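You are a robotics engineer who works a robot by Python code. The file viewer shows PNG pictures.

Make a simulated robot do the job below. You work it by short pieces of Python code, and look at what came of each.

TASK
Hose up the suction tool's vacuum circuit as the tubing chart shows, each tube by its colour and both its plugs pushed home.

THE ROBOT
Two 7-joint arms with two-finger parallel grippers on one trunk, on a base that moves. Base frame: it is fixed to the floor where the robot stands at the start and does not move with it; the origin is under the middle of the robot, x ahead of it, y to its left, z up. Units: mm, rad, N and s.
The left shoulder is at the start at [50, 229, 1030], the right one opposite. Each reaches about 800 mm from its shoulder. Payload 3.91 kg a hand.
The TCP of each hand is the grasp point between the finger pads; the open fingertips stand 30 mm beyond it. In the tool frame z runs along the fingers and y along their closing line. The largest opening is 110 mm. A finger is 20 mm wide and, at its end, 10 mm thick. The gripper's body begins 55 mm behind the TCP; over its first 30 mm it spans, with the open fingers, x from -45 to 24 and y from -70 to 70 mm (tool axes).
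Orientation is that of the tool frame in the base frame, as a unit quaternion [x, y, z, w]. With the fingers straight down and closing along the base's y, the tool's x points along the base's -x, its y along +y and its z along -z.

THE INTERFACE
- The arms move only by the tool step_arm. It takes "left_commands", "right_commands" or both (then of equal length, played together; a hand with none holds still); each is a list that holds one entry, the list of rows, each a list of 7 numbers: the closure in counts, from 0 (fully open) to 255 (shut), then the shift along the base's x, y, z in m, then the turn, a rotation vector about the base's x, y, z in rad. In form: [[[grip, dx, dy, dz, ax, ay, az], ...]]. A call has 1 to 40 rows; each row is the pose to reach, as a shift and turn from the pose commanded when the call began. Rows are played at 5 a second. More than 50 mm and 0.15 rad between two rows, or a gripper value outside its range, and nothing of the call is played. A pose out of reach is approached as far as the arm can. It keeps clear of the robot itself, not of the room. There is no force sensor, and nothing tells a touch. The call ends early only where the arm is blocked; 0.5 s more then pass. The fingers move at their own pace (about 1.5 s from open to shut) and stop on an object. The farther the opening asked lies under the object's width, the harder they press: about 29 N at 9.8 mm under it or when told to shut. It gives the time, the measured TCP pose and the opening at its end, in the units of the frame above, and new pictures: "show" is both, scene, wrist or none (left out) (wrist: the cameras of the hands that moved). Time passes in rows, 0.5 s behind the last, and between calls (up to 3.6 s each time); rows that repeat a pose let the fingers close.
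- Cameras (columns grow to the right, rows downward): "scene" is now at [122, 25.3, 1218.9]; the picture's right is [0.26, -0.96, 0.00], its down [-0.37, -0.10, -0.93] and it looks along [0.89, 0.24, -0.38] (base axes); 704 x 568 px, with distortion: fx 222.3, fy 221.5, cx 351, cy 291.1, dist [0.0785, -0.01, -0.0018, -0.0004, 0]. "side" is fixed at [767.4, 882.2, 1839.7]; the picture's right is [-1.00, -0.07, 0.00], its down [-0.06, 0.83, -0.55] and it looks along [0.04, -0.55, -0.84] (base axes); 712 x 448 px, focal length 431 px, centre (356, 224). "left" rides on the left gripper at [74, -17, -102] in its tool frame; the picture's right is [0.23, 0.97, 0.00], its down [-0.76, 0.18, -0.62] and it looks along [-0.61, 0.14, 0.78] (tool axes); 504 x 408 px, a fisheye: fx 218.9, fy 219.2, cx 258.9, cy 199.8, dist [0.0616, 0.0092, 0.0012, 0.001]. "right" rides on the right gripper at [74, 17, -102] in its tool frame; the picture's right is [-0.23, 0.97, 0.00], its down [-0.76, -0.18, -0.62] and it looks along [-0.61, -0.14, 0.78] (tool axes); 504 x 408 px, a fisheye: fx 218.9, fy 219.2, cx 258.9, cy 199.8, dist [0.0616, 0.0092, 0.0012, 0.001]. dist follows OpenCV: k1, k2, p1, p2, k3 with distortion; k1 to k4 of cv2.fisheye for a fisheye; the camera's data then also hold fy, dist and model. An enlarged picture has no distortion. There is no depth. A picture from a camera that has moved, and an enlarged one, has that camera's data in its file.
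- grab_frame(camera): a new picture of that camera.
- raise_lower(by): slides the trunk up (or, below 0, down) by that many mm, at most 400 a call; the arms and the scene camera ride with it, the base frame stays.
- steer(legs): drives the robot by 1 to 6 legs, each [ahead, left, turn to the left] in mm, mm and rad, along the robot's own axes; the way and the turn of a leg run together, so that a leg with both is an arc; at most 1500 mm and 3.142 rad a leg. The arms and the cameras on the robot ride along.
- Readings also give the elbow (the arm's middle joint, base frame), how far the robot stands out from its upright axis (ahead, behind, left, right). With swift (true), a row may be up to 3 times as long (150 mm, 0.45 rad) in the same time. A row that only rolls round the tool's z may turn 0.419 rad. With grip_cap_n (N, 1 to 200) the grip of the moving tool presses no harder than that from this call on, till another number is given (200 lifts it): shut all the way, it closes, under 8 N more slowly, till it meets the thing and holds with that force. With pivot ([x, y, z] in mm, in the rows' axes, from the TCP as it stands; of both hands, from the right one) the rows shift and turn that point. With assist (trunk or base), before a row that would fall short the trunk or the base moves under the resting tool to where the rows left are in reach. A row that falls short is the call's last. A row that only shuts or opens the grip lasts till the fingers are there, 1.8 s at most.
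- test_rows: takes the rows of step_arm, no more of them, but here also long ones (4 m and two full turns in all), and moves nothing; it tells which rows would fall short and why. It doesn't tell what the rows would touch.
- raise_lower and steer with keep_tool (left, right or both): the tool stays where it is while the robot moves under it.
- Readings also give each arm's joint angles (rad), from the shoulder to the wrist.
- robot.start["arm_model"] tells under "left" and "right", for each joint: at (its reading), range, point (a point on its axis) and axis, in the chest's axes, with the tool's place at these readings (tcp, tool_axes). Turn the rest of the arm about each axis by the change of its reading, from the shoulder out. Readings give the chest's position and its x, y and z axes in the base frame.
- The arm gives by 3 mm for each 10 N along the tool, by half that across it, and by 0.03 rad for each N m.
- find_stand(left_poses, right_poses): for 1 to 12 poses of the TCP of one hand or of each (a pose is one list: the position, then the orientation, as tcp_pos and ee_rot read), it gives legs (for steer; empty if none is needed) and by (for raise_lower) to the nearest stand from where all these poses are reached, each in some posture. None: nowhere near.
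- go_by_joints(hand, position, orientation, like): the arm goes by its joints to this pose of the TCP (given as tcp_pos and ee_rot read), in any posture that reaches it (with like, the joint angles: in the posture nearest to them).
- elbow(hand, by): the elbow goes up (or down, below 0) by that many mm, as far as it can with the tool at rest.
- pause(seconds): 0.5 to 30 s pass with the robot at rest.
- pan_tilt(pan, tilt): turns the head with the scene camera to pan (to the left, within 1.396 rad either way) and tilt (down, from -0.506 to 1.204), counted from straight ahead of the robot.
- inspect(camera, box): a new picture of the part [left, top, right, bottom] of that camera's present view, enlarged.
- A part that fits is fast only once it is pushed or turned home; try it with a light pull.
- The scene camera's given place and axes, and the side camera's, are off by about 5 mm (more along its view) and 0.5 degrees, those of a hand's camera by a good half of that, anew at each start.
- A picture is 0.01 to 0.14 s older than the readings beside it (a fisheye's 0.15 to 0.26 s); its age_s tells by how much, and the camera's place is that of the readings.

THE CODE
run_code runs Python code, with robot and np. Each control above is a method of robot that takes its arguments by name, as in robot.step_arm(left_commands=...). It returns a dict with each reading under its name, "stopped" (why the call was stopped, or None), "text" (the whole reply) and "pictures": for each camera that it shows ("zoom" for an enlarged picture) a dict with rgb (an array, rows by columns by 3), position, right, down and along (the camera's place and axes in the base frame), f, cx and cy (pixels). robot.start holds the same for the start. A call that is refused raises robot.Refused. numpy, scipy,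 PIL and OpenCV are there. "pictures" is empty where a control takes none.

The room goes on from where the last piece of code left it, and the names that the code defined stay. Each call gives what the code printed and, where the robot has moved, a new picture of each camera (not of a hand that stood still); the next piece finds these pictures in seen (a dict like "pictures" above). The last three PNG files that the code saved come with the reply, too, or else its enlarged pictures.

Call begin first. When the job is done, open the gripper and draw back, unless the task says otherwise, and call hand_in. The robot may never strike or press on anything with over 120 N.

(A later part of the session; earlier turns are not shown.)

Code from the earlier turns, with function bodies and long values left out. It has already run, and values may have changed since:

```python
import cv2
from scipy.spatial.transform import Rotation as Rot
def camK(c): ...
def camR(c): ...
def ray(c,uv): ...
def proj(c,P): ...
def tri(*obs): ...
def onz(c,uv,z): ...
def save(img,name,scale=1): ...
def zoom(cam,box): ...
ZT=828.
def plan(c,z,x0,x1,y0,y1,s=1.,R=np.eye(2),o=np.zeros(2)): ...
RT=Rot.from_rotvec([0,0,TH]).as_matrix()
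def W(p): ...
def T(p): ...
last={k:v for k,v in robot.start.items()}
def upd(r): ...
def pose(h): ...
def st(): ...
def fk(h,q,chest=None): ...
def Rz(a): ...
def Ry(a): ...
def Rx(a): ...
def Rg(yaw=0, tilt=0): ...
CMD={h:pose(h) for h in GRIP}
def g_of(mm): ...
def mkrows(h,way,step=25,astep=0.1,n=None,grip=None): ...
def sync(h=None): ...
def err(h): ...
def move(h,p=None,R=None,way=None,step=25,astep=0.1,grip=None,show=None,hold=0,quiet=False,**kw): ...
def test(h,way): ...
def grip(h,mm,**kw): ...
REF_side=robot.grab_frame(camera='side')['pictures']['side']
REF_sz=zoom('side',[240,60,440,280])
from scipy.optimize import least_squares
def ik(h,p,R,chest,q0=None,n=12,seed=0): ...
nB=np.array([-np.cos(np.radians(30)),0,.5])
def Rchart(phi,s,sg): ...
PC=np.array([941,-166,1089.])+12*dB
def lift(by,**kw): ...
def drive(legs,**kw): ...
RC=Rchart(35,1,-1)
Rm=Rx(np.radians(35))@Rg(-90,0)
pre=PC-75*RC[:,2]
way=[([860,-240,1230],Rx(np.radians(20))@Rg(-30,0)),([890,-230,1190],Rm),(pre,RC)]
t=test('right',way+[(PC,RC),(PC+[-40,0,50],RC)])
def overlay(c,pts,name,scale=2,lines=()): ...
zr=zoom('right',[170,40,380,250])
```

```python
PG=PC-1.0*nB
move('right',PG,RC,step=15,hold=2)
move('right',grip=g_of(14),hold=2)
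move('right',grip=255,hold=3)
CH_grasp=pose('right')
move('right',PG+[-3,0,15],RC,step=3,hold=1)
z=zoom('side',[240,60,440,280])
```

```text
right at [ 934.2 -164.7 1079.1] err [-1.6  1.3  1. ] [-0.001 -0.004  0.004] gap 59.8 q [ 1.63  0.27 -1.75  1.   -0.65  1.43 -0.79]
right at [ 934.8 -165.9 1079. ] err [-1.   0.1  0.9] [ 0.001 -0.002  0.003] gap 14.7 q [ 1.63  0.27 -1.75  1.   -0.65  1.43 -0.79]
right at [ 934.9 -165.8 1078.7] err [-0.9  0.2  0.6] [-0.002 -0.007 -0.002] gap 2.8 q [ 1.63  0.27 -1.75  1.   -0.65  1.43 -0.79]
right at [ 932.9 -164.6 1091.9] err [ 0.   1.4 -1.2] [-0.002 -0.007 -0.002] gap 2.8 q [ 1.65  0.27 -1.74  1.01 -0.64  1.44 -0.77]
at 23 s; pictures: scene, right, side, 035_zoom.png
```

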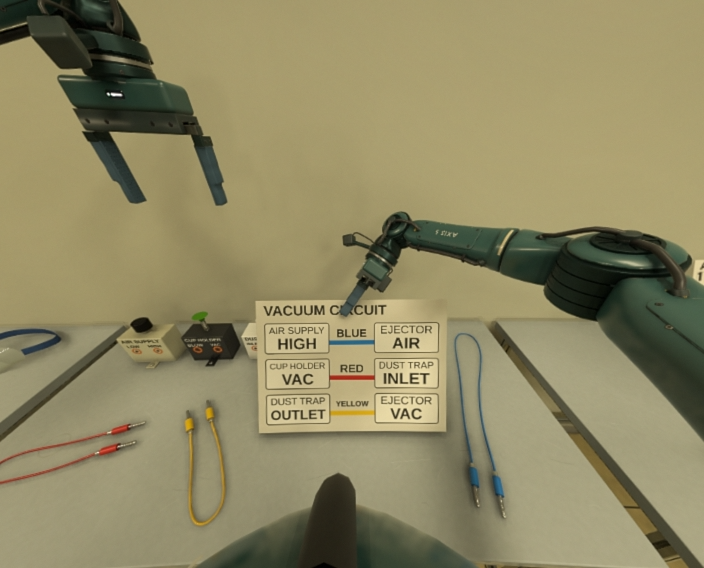

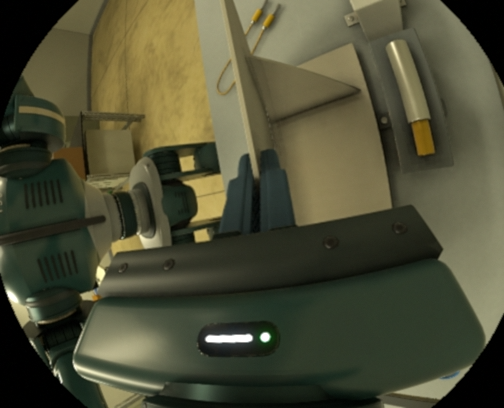

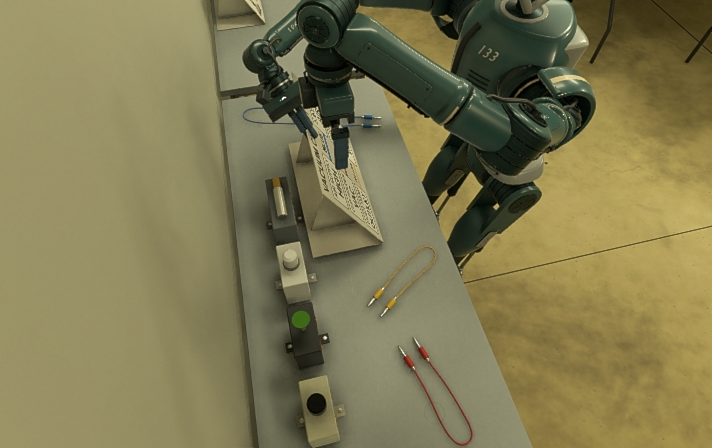

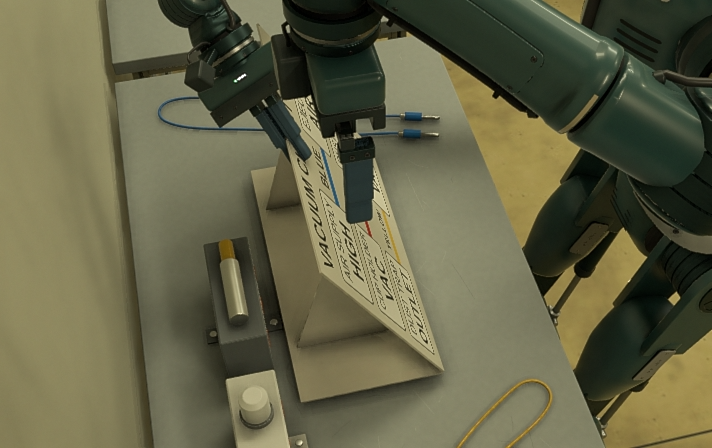

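```python
move('right',PG+[-10,0,45],RC,step=8)
def onplane(c,uv,ax,val):
    o,d=ray(c,uv); o=T(o); d=T(d); return o+d*(val-o[ax])/d[ax]
for v in (-20,-60,-100): print(onplane(z,(588,395),1,v))
for dv in (-120,-160,-200,-250):
    print(dv,test('right',[(PG+[-10,dv,45],RC),(PG+[0,dv,0],RC),(pre+[0,dv,0],RC)]))
st()
```

```text
right at [ 924.9 -165.3 1124.5] err [-1.   0.7  1.4] [-0.002 -0.007 -0.002] gap 2.8 q [ 1.71  0.3  -1.74  1.07 -0.61  1.44 -0.72]
[500.385 -20.    543.868]
[468.287 -60.    460.807]
[ 436.189 -100.     377.747]
-120 every row is in reach
-160 every row is in reach
-200 every row is in reach
-250 every row is in reach
left [ 913.    93.  1334.5] z [-0.002  0.    -1.   ] y [0.001 1.    0.   ] gap 109.9 q [ 2.22  0.62 -1.7   1.18 -1.17  2.   -2.53] elb [ 681.  231. 1392.]
right [ 924.9 -165.3 1124.5] z [-0.404  0.573 -0.713] y [ 0.869 -0.002 -0.494] gap 2.8 q [ 1.71  0.3  -1.74  1.07 -0.61  1.44 -0.72] elb [ 768. -463. 1270.]
chest [ 421.5 -163.  1232. ] hd 0.3096 out [638.0, 295.0, 459.0, 370.0] t 23.9
at 24 s; pictures: scene, right, side
```

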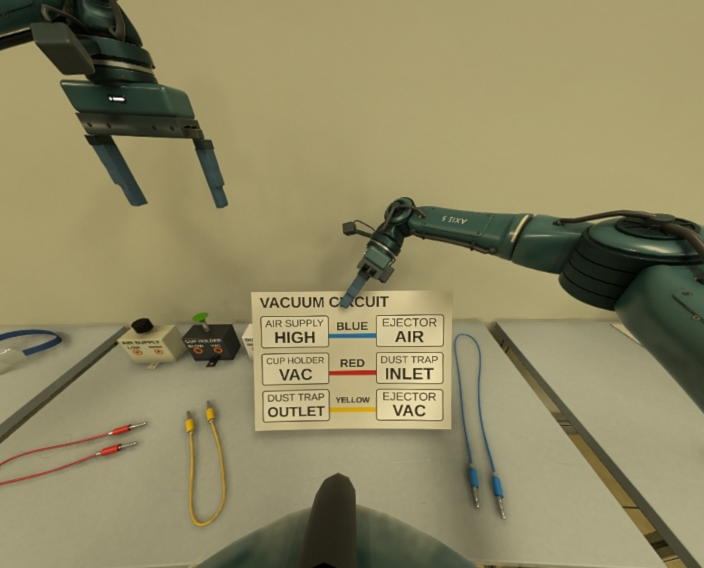

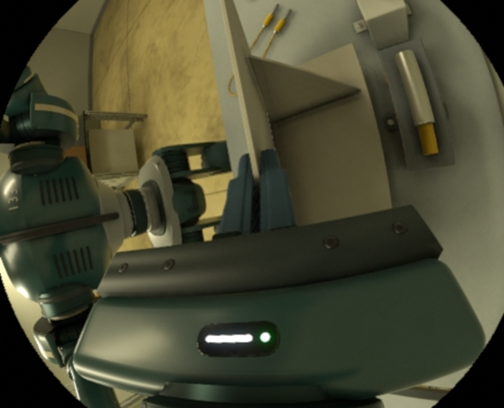

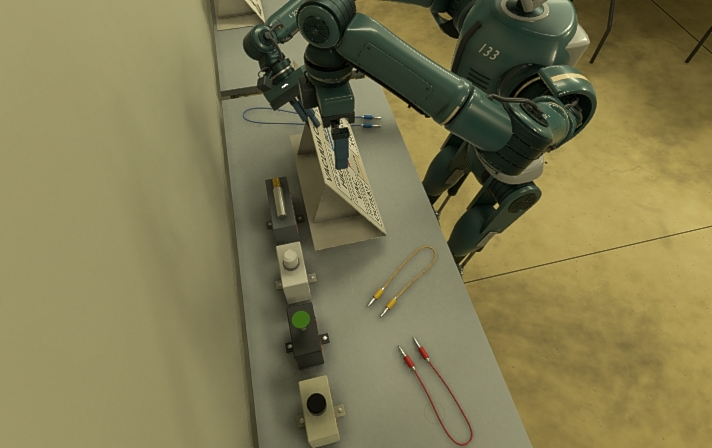

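```python
move('right',PG+[-10,-200,45],RC,step=14)
drive([[0,-290,0]]); st()
z=zoom('scene',[300,280,640,520])
```

```text
right at [ 926.1 -365.2 1123.5] err [0.2 0.8 0.4] [-0.002 -0.007 -0.002] gap 2.8 q [ 1.7   0.69 -1.74  1.1  -0.68  1.7  -0.96]
STOPPED: stopped in leg 1: the robot was blocked (the scanner: something stands in the base's way); the commanded pose is now the measured one
left [ 913.5 -141.2 1332.6] z [ 0.  0. -1.] y [0.007 1.    0.   ] gap 109.9 q [ 2.22  0.63 -1.7   1.18 -1.17  2.   -2.53] elb [ 683.   -2. 1389.]
right [ 923.4 -598.5 1123.6] z [-0.403  0.575 -0.711] y [ 0.868 -0.005 -0.496] gap 2.8 q [ 1.7   0.69 -1.74  1.11 -0.68  1.7  -0.96] elb [ 718. -807. 1262.]
chest [ 419.8 -394.  1234.4] hd 0.3035 out [636.0, 295.0, 460.0, 474.0] t 34.0
at 34 s; pictures: scene, right, left, side, 045_zoom.png
```

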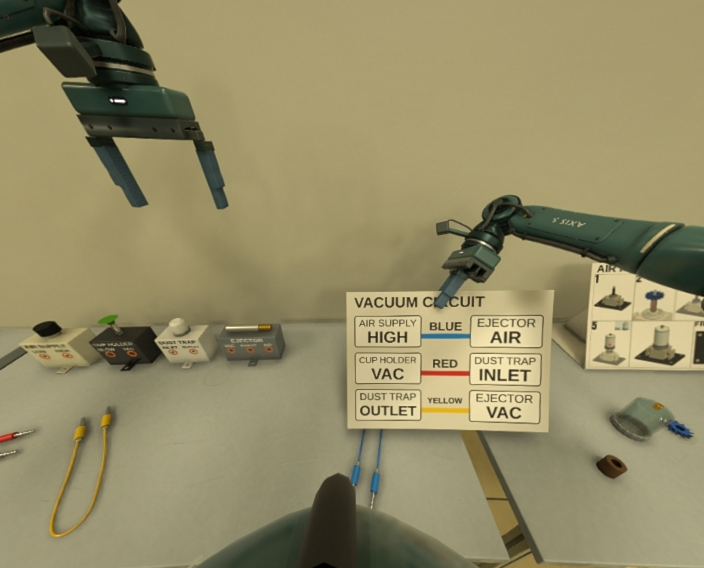

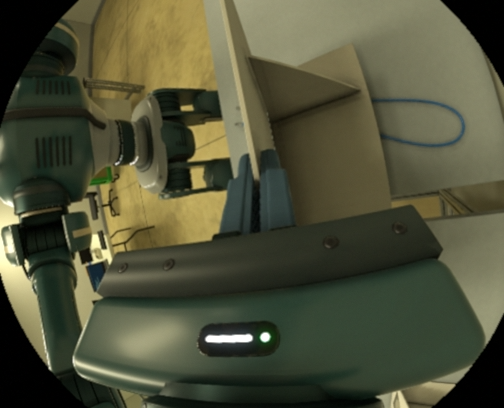

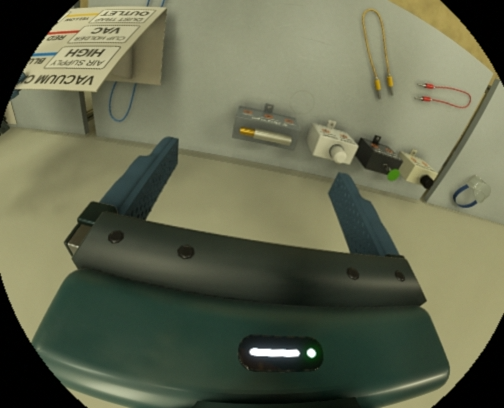

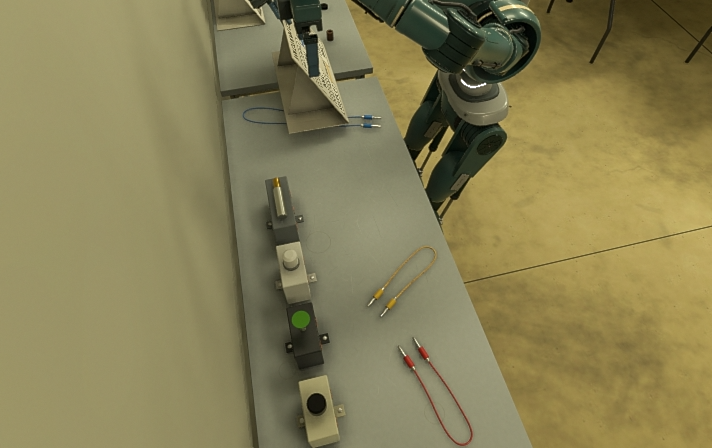

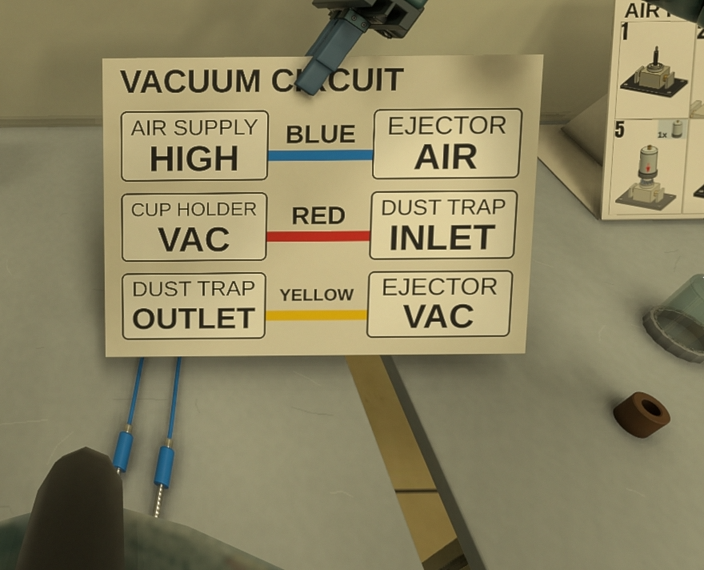

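```python
def tz(c,uv,zz): return T(onz(c,uv,zz)).round(1)
print('brown',tz(z,(626,430),ZT),tz(z,(615,410),ZT+15),'bowl',tz(z,(643,320),ZT+5),tz(z,(660,350),ZT))
print('blue',[tz(REF_sz,uv,ZT+2) for uv in [(160,112),(185,97),(220,99),(272,106),(345,117),(400,117),(275,131),(400,132)]])
sc=seen['scene']
print('gap',tz(z,(346,356),ZT),tz(z,(423,568),ZT),tz(z,(393,356),ZT),tz(z,(500,568),ZT))
# heights of both benches from the corners
S1=robot.grab_frame(camera='scene')['pictures']['scene']
for a,b in [((476,320),(222,100)),((495,320),(220,91))]:
    P,e=tri((S1,a),(REF_side,b)); print(T(P),e)
p0=CMD['right'][0]; R0=CMD['right'][1]
for v in (-670,-685):
    print(v,test('right',[([930,v,1123],R0),([930,v,1078],R0),(np.array([930,v,1078])-60*R0[:,2],R0)]))
z2_=zoom('side',[200,40,400,140]); ze=zoom('scene',[200,310,300,380])
```

```text
brown [ 731.1 -897.6  828. ] [ 742.6 -887.9  843. ] bowl [  834.9 -1004.2   833. ] [ 804.6 -999.   828. ]
blue [array([1103.9, -553.5,  830. ]), array([1059.7, -579.6,  830. ]), array([1003.6, -560.7,  830. ]), array([ 922.2, -523.3,  830. ]), array([ 810.2, -468.9,  830. ]), array([ 722.5, -447.3,  830. ]), array([ 927.3, -464.4,  830. ]), array([ 731.1, -413.7,  830. ])]
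gap [ 800.9 -650.7  828. ] [ 637.6 -649.2  828. ] [ 800.5 -702.   828. ] [ 637.2 -712.3  828. ]
[1210.181 -863.253  738.165] [67.4, 67.4]
[1213.793 -935.092  732.32 ] [72.0, 72.0]
-670 every row is in reach
-685 every row is in reach
at 34 s; pictures: scene, side, 050_zoom.png, 051_zoom.png
```

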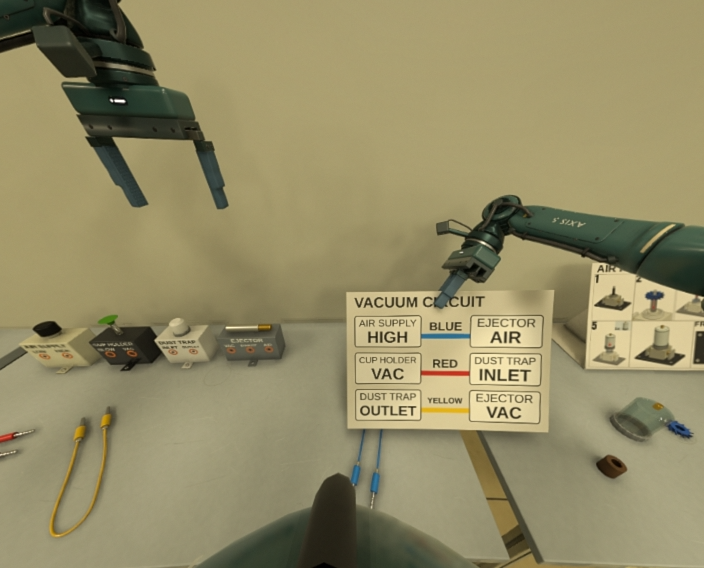

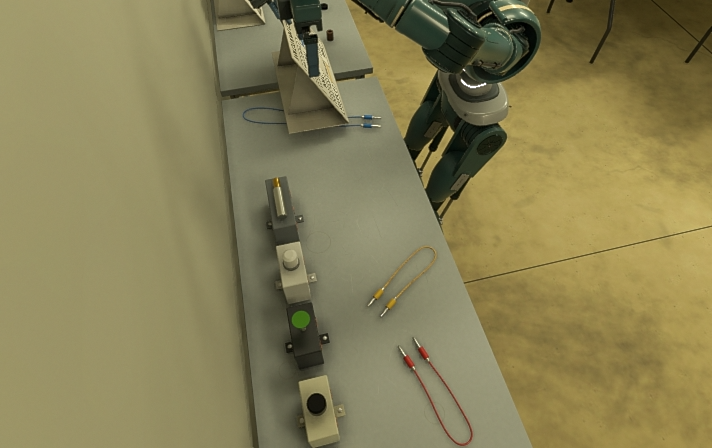

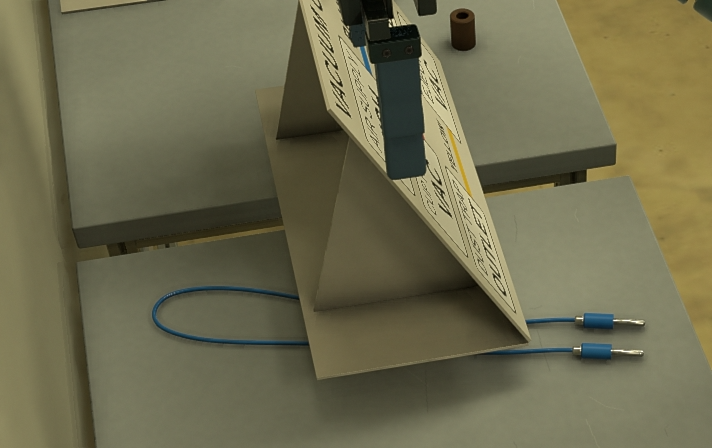

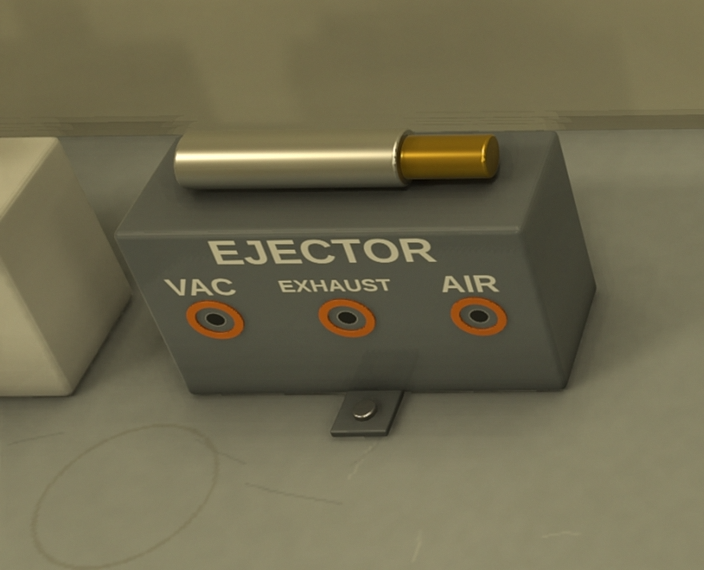

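```python
p0,R0=CMD['right']
RC0=CH_grasp[1]
RP=Rz(np.radians(-90))@RC
way=[([900,-650,1170],RC),([900,-720,1170],Rz(np.radians(-45))@RC),([900,-800,1170],RP)]
t=test('right',way+[([910,-600,1130],RP),([910,-600,1078],RP)]); print(t)
if 'short' not in t: move('right',way=way,step=15,astep=0.06)
st()
for yaw,tilt in ((180,20),(0,0)):
    print(ik('left',np.array([716,-401,865.]),Rg(yaw,tilt),T(last['chest position']),last['left_joint angles'],n=5)[:2])
```

```text
every row is in reach
right at [ 901.7 -800.9 1169.1] err [ 1.7 -0.9 -0.9] [-0.     0.004  0.005] gap 2.8 q [ 1.91  1.51 -1.71  1.76 -1.21  1.04  0.36]
left [ 913.6 -141.4 1332.6] z [ 0.  0. -1.] y [0.007 1.    0.   ] gap 109.9 q [ 2.22  0.63 -1.7   1.19 -1.17  2.   -2.53] elb [ 683.    2. 1393.]
right [ 901.7 -800.9 1169.1] z [ 0.568  0.412 -0.712] y [ 0.002 -0.866 -0.5  ] gap 2.8 q [ 1.91  1.51 -1.71  1.76 -1.21  1.04  0.36] elb [ 505. -932. 1248.]
chest [ 419.3 -393.4 1236.5] hd 0.3036 out [540.0, 295.0, 461.0, 591.0] t 41.2
[(0.63, array([ 1.22,  0.23, -1.8 ,  1.68, -1.6 ,  1.34,  1.46]), array([ 755., -113., 1126.])), (0.6, array([ 1.33,  0.2 , -1.93,  1.68, -1.5 ,  1.22,  1.46]), array([ 766., -123., 1156.]))]
[(0.61, array([ 1.26,  0.22, -1.89,  1.9 , -2.  ,  1.32, -1.36]), array([ 759., -115., 1137.])), (0.58, array([ 1.15,  0.25, -1.78,  1.9 ,  1.08, -1.43,  1.73]), array([ 746., -106., 1107.]))]
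at 41 s; pictures: scene, right, side
```

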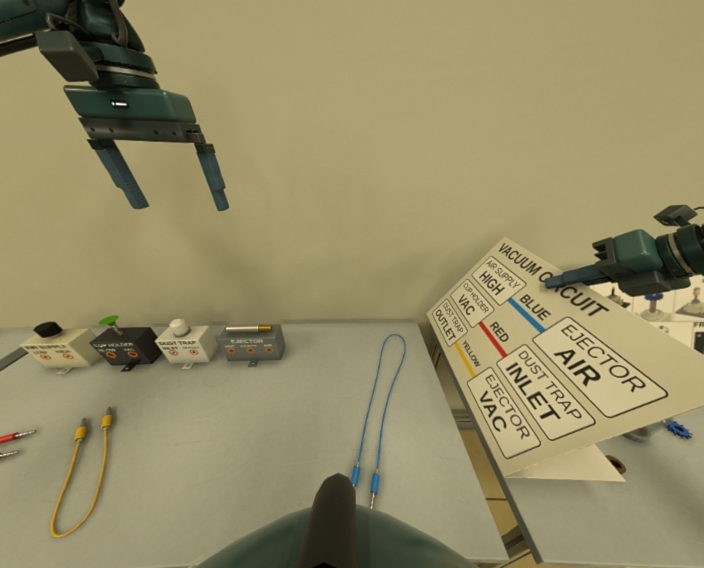

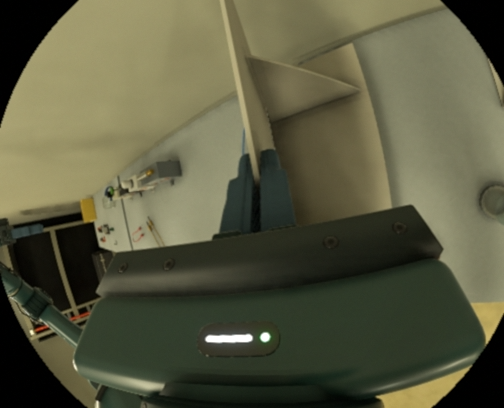

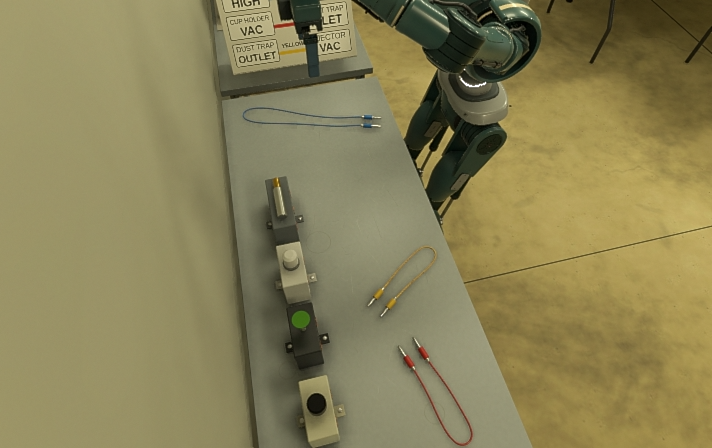

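```python
way=[([850,-200,1150],Rg(40,0)),([780,-300,1020],Rg(110,0)),([735,-412,930],Rg(167,15))]
t=test('left',way+[([715,-408,862],Rg(167,15))]); print(t)
if 'short' not in t: move('left',way=way,grip=g_of(34),hold=2)
def zat(cam,P,half=42,c=None):
    c=c or robot.grab_frame(camera=cam)['pictures'][cam]
    u=proj(c,W(P))[0]; H,Wd=c['rgb'].shape[:2]
    u=[np.clip(u[0],half,Wd-half),np.clip(u[1],half,H-half)]
    return zoom(cam,[u[0]-half,u[1]-half,u[0]+half,u[1]+half])
La=zat('left',[700,-420,836],50)
```

```text
every row is in reach
left at [ 737.8 -410.1  930. ] err [2.8 1.9 0. ] [ 0.002  0.003 -0.002] gap 33.7 q [ 1.72  0.06 -2.12  1.74 -1.2   1.08  1.25]
at 48 s; pictures: scene, left, side, 059_zoom.png
```

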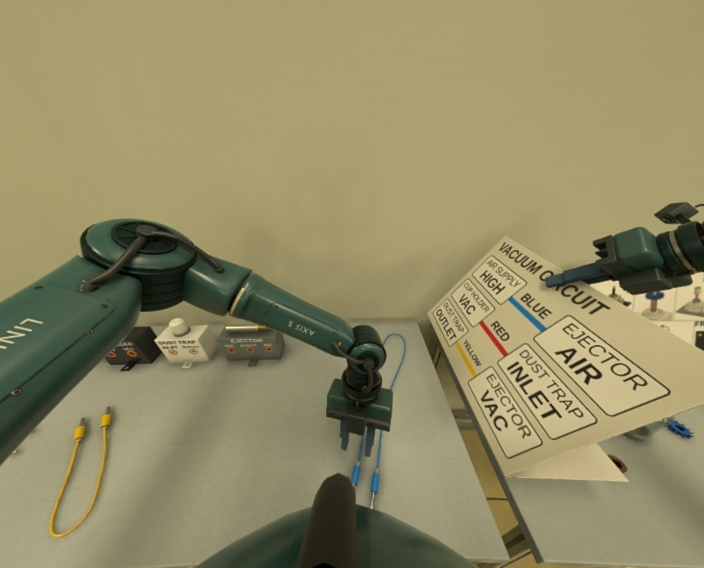

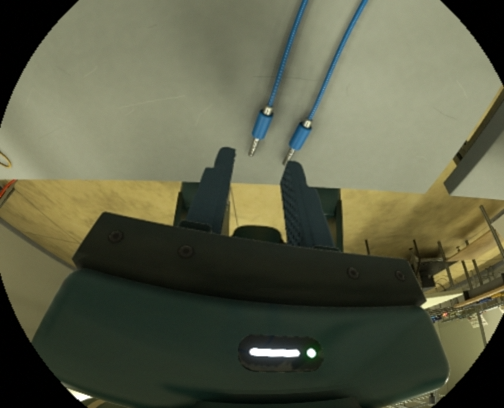

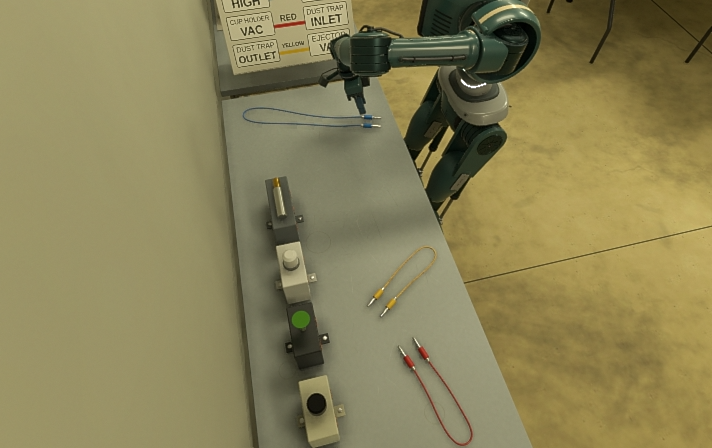

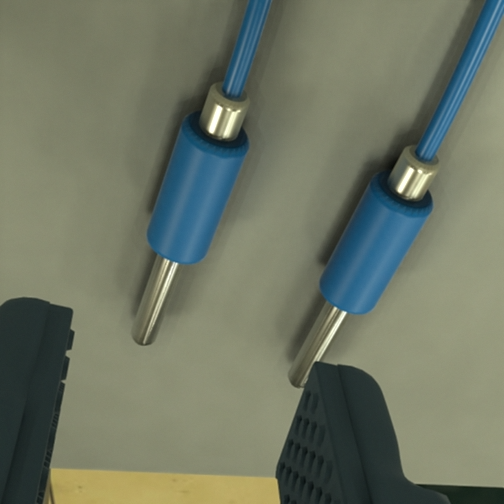

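```python
def colmask(rgb,col):
    hsv=cv2.cvtColor(cv2.GaussianBlur(rgb,(3,3),0),cv2.COLOR_RGB2HSV).astype(int); h,s,v=hsv[...,0],hsv[...,1],hsv[...,2]
    if col=='blue': m=(h>92)&(h<112)&(s>105)&(v>38)
    if col=='red': m=((h<8)|(h>172))&(s>130)&(v>35)
    if col=='yellow': m=(h>14)&(h<30)&(s>165)&(v>45)
    return m.astype(np.uint8)
def blob(c,col,P,opn=None):
    m=colmask(c['rgb'],col); u=proj(c,W(P))[0]
    dist=np.linalg.norm(W(P)-c['position']); k=int(max(3,(opn or 2.0)*c['f']/dist))|1
    m=cv2.morphologyEx(m,cv2.MORPH_OPEN,cv2.getStructuringElement(cv2.MORPH_ELLIPSE,(k,k)))
    n,lab,stt,cen=cv2.connectedComponentsWithStats(m)
    a0=(16*c['f']/dist)**2*0.35
    ids=[i for i in range(1,n) if stt[i,4]>a0]
    i=min(ids,key=lambda i:np.linalg.norm(cen[i]-u))
    ys,xs=np.nonzero(lab==i); return cv2.convexHull(np.c_[xs,ys].astype(np.float32)).reshape(-1,2)
ANG=np.linspace(0,2*np.pi,36,endpoint=False); DIRS=np.c_[np.cos(ANG),np.sin(ANG)]
def dirv(yaw,pitch=0): return np.array([np.cos(yaw)*np.cos(pitch),np.sin(yaw)*np.cos(pitch),np.sin(pitch)])
def basis(d):
    a=np.cross([0,0,1.],d); a/=np.linalg.norm(a); return a,np.cross(d,a)
def cylpts(P,d,rings,n=60):
    a,b=basis(d); t=np.linspace(0,2*np.pi,n,endpoint=False); circ=np.outer(np.cos(t),a)+np.outer(np.sin(t),b)
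    return np.vstack([P+s*d+r*circ for s,r in rings])
def body(P,d,r,L,ch=1.0): return cylpts(np.array(P,float),d,[(-L/2,r-ch),(-L/2+ch,r),(L/2-ch,r),(L/2,r-ch)])
def pT(c,Ps): return proj(c,np.atleast_2d(Ps)@RT.T)
def supres(c,hull,pts):
    uv=pT(c,pts); return ((uv@DIRS.T).max(0)-(hull@DIRS.T).max(0)-0.4)*np.linalg.norm(W(pts.mean(0))-c['position'])/c['f']
views=[La]
for p,R in [([700,-360,925],Rg(167,15)),([700,-470,925],Rg(167,15)),([660,-410,915],Rg(167,0))]:
    move('left',p,R,hold=3,quiet=True); views.append(zat('left',[708,-424,836],52))
for P0 in ([713,-405,836],[704,-443,836]):
    hs=[blob(c,'blue',P0) for c in views]
    f=lambda x:np.concatenate([supres(c,h,body(x[:3],dirv(x[3],x[4]),x[5],x[6])) for c,h in zip(views,hs)])
    s=least_squares(f,[*P0,np.radians(167),0,8,32],loss='soft_l1',f_scale=.3); print(s.x[:3],np.degrees(s.x[3:5]),s.x[5:],np.std(s.fun))
```

```text
[ 714.872 -408.108  829.42 ] [162.791  -0.108] [ 6.897 27.651] 0.726120755333048
[ 702.807 -446.386  829.652] [162.75   -1.059] [ 6.876 27.545] 0.7668297285856791
at 53 s; pictures: scene, left, side, 063_zoom.png, 066_zoom.png, 069_zoom.png
```

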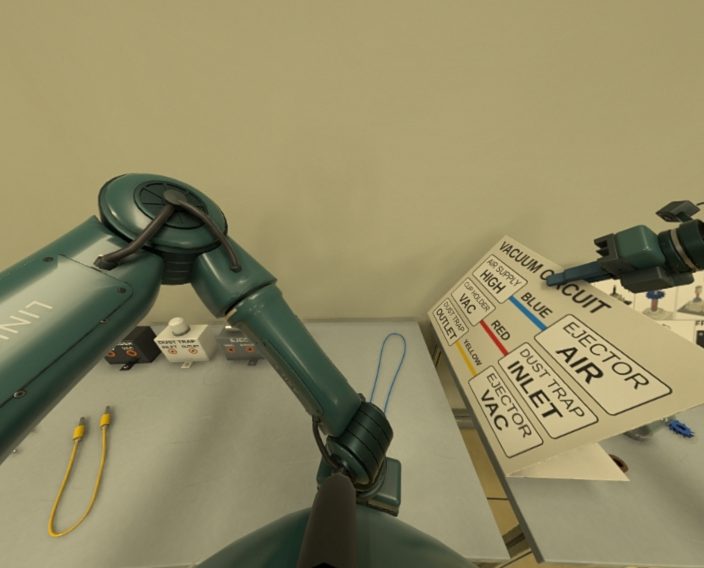

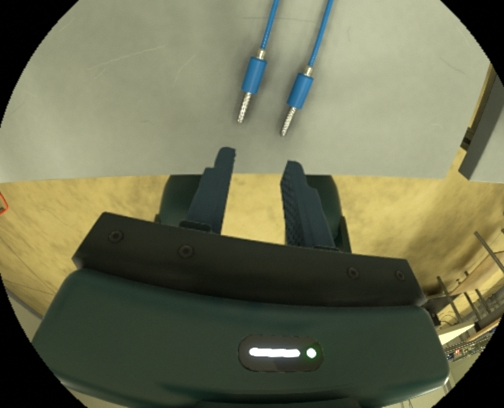

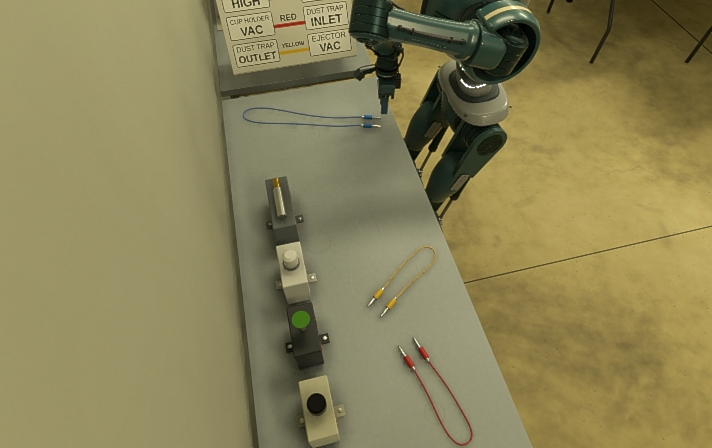

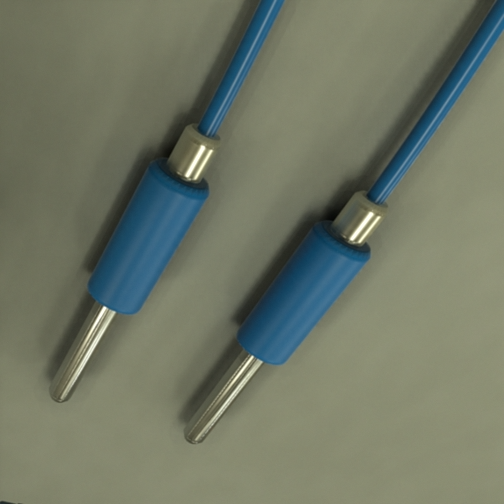

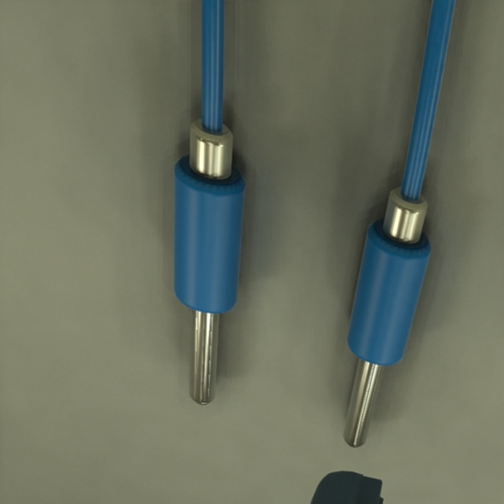

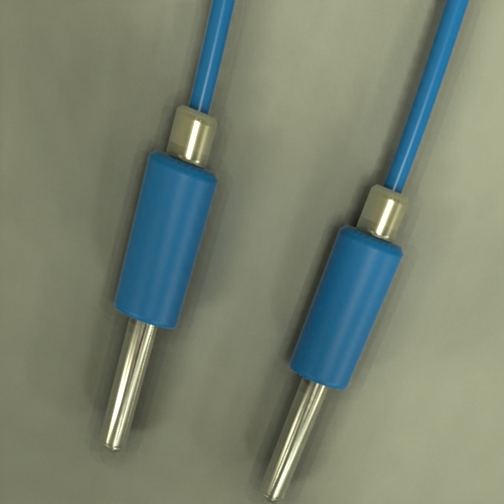

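```python
move('left',[725,-412,930],Rg(163,15),hold=2,quiet=True)
def tips(h):
    p,R=pose(h); g=last[h+'_finger_gap']/2
    return [p+R@np.array([x,s*y,zz]) for s in(1,-1) for x,y,zz in [(10,g,30),(-10,g,30),(10,g+10,30),(10,g,0),(-10,g,0)]]
F={}
for mm,box in ((34,[200,120,320,240]),(8,[215,130,305,220]),(80,[165,100,355,290])):
    grip('left',mm,quiet=True); upd(robot.pause(seconds=0.5))
    c=zoom('left',box); F[mm]=(c,pose('left'),last['left_finger_gap']); overlay(c,tips('left'),f'f{mm}.png')
    p,R=pose('left'); print(last['left_finger_gap'],R.T@(T(c['position'])-p), (R.T@RT.T@camR(c)).T.ravel())
grip('left',34,quiet=True)
```

```text
33.7 [  73.858  -15.544 -103.171] [ 0.227  0.974 -0.    -0.761  0.177 -0.624 -0.608  0.142  0.781]
7.3 [  73.653  -15.546 -103.317] [ 0.227  0.974 -0.    -0.762  0.177 -0.623 -0.607  0.142  0.782]
79.6 [  73.776  -15.544 -103.247] [ 0.227  0.974 -0.    -0.761  0.177 -0.623 -0.607  0.142  0.782]
at 60 s; pictures: scene, left, side, f34.png, f8.png, f80.png
```

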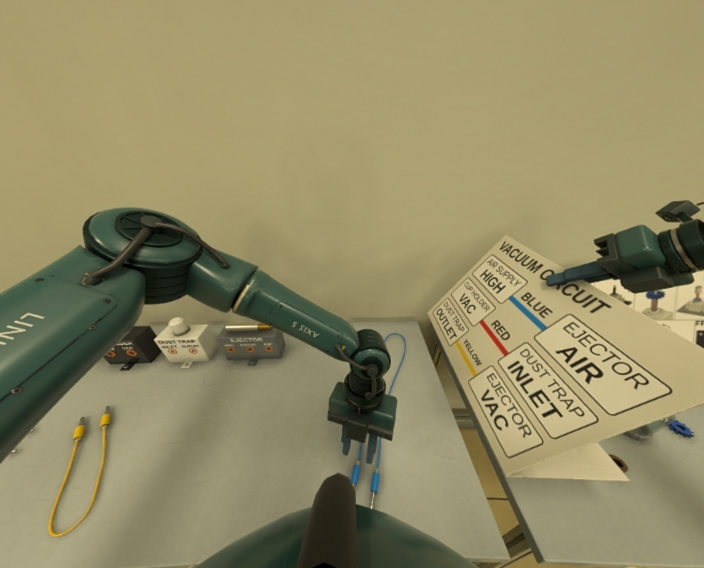

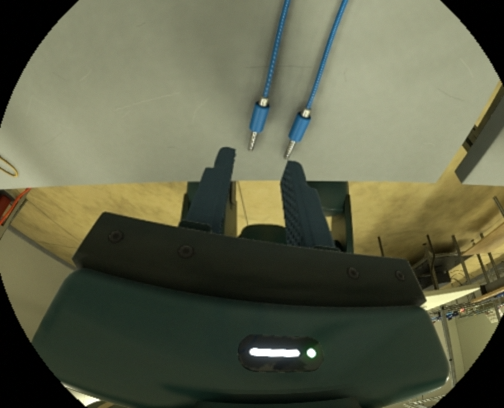

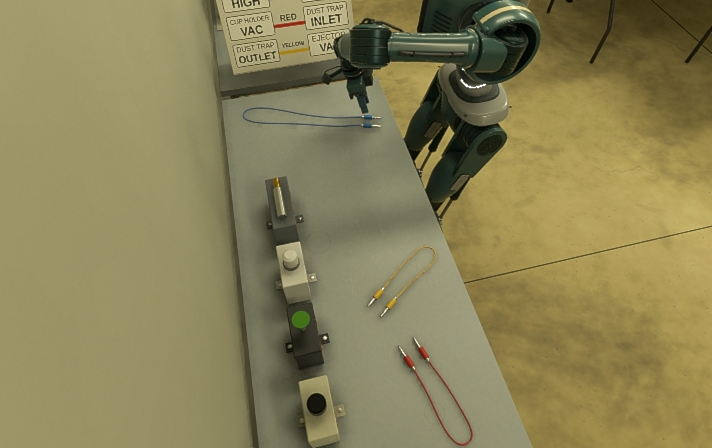

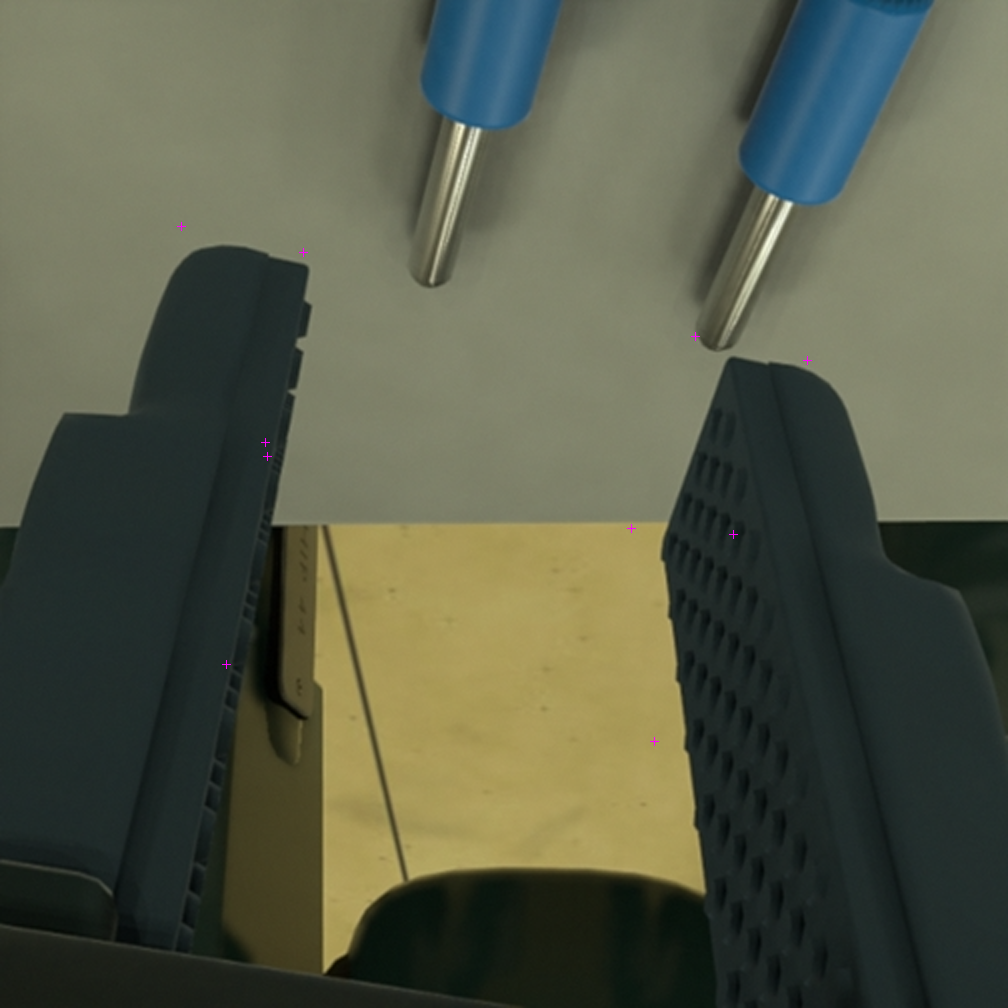

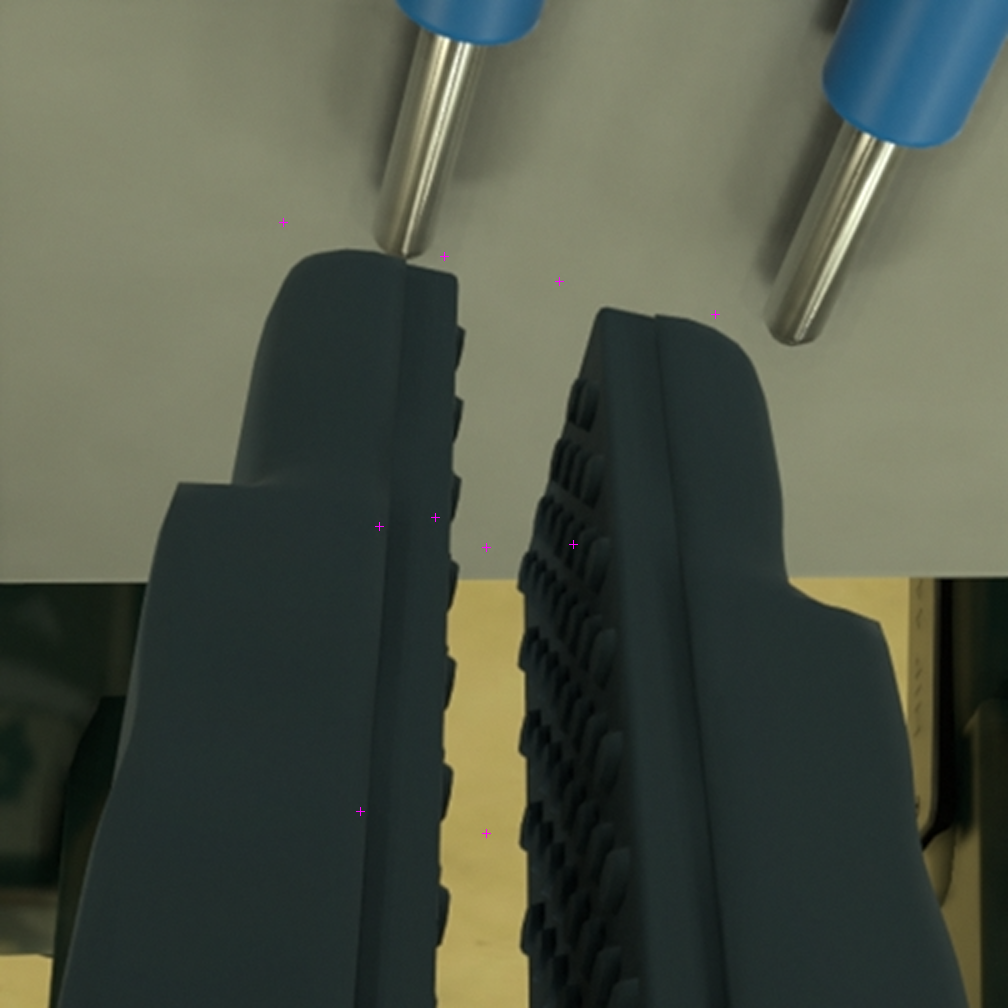

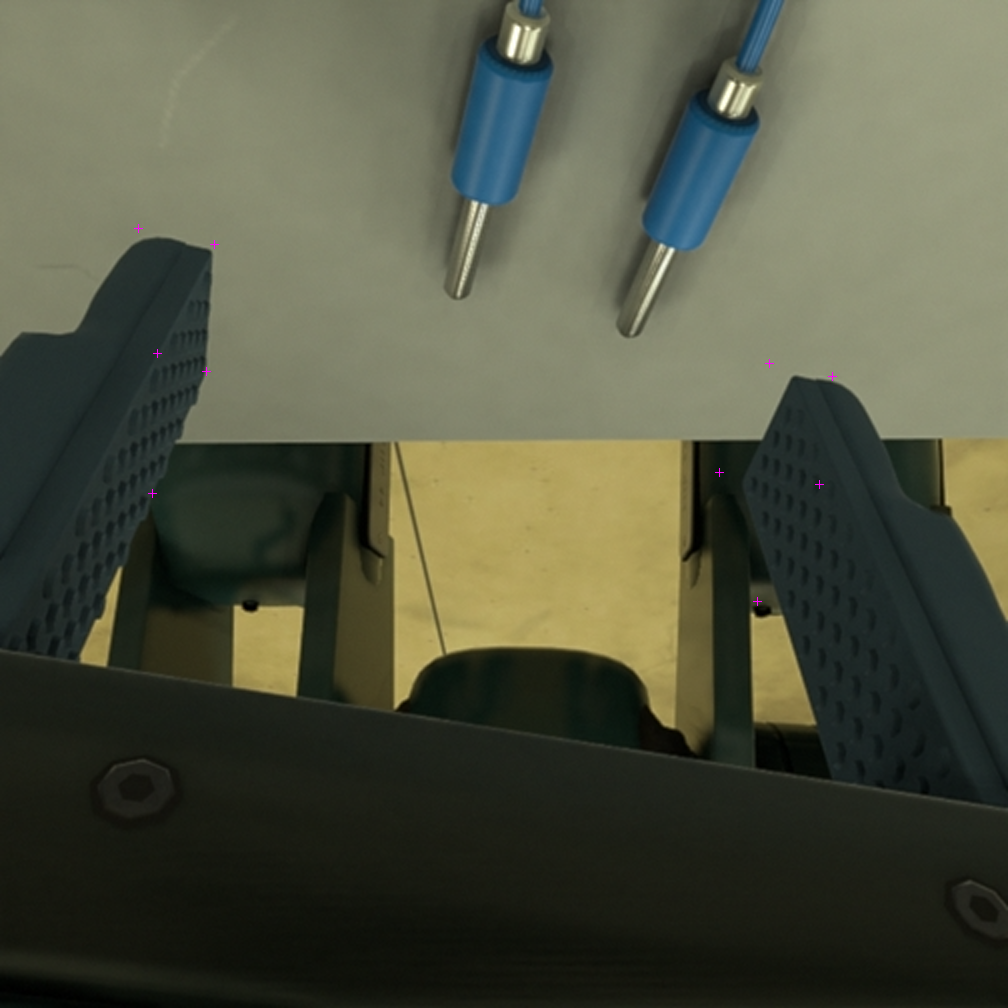

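```python
NOM={'left':(np.array([74,-17,-102.]),camR({'right':[0.227,0.974,0],'down':[-0.761,0.177,-0.6236],'along':[-0.6075,0.1416,0.7816]})),
     'right':(np.array([74,17,-102.]),camR({'right':[-0.227,0.974,0],'down':[-0.761,-0.177,-0.6236],'along':[-0.6075,-0.1416,0.7816]}))}
def withpose(c,pos,Rc):
    d=dict(c); d['position']=np.array(pos,float); d['right'],d['down'],d['along']=Rc.T; return d
obsF={34:{(10,-1):(308,266),(10,1):(732,357),(-10,1):(663,550)},8:{(10,-1):(457,276),(10,1):(603,308)},80:{(10,-1):(212,252),(10,1):(795,377),(-10,1):(744,487),(-10,-1):(205,376)}}
def fres(x):
    out=[]
    for mm,o in obsF.items():
        c,_,g=F[mm]; cc=withpose(c,NOM['left'][0]+x[:3],Rot.from_rotvec(x[3:6]).as_matrix()@NOM['left'][1])
        for (xx,s),uv in o.items():
            out+=list((proj(cc,[xx*x[7],s*(g/2+x[6]),30])[0]+.5)*2-.5-np.array(uv))
    return np.r_[np.array(out)/2,x[:3]/2.5,x[3:6]/0.005,(x[7]-1)/0.03]
s=least_squares(fres,[0,0,0,0,0,0,1,1]); print(s.x,s.fun.round(1))
CAL={'left':(NOM['left'][0]+s.x[:3],Rot.from_rotvec(s.x[3:6]).as_matrix()@NOM['left'][1]),'right':NOM['right']}
PA=np.array([714.9,-408.1,830.]); RA=Rg(162.8,10)
LOG=[]
def snap(h,P,half=42):
    c=zat(h,P,half); c['tcp']=pose(h); c['cmd']=CMD[h]; c['q']=last[h+'_joint angles']; c['hand']=h; c['chest']=last['chest position']; LOG.append(c); return c
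def recam(c,src='tcp'):
    p,R=c[src]; t,Rc=CAL[c['hand']]; return withpose(c,W(p+R@t),RT@R@Rc)
vs=[]
for dz,du in ((45,-25),(45,25),(20,0)):
    move('left',PA-25.7*RA[:,2]+[du,0,dz],RA,hold=3); c=snap('left',PA,48); vs.append(c)
    p,R=pose('left'); print(R.T@(T(c['position'])-p))
    for src in ('tcp','cmd'):
        cc=recam(c,src); h=blob(cc,'blue',PA)
        s=least_squares(lambda x:supres(cc,h,body(x[:3],dirv(x[3]),7,28)),[*PA,np.radians(163)],loss='soft_l1',f_scale=.3); print(src,s.x[:3],np.degrees(s.x[3]),np.std(s.fun))
```

```text
[-1.488  0.419  3.32   0.004  0.    -0.001  0.871  0.983] [ 0.1  0.  -0.1  0.3  0.3 -0.5  0.   0.2  0.4  0.   0.1 -0.8 -0.4 -0.4 -0.8 -0.6 -0.6  1.3 -0.6  0.2  1.3  0.9  0.  -0.3 -0.6]
left at [ 694.4 -409.4  898.8] err [ 0.3 -0.  -1.5] [-0.005  0.003 -0.003] gap 33.5 q [ 1.77 -0.04 -2.25  1.9  -1.35  0.86  1.43]
[  73.805  -17.158 -103.742]
tcp [ 712.267 -406.461  823.925] 162.4476592438295 0.36477454441835483
cmd [ 712.201 -406.045  825.471] 162.62967055656392 0.3637830695163766
left at [ 745.5 -408.4  900.6] err [1.4 1.1 0.3] [-0.005  0.003 -0.003] gap 33.5 q [ 1.74  0.01 -2.23  1.75 -1.28  0.94  1.23]
[  73.872  -16.861 -103.346]
tcp [ 707.277 -405.64   819.037] 162.09391641970916 0.5583879458462495
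cmd [ 706.103 -406.445  818.566] 162.26396688994296 0.5590025138634106
left at [ 720.7 -409.   875.9] err [1.5 0.5 0.6] [-0.005  0.003 -0.003] gap 33.5 q [ 1.7  -0.04 -2.28  1.78 -1.35  0.87  1.33]
[  73.803  -18.073 -101.512]
tcp [ 710.582 -406.446  823.715] 162.39165279547726 0.4952685979396304
cmd [ 709.21  -406.699  823.048] 162.57148378268835 0.4954911461929858
at 63 s; pictures: scene, left, side, 085_zoom.png, 088_zoom.png, 091_zoom.png
```

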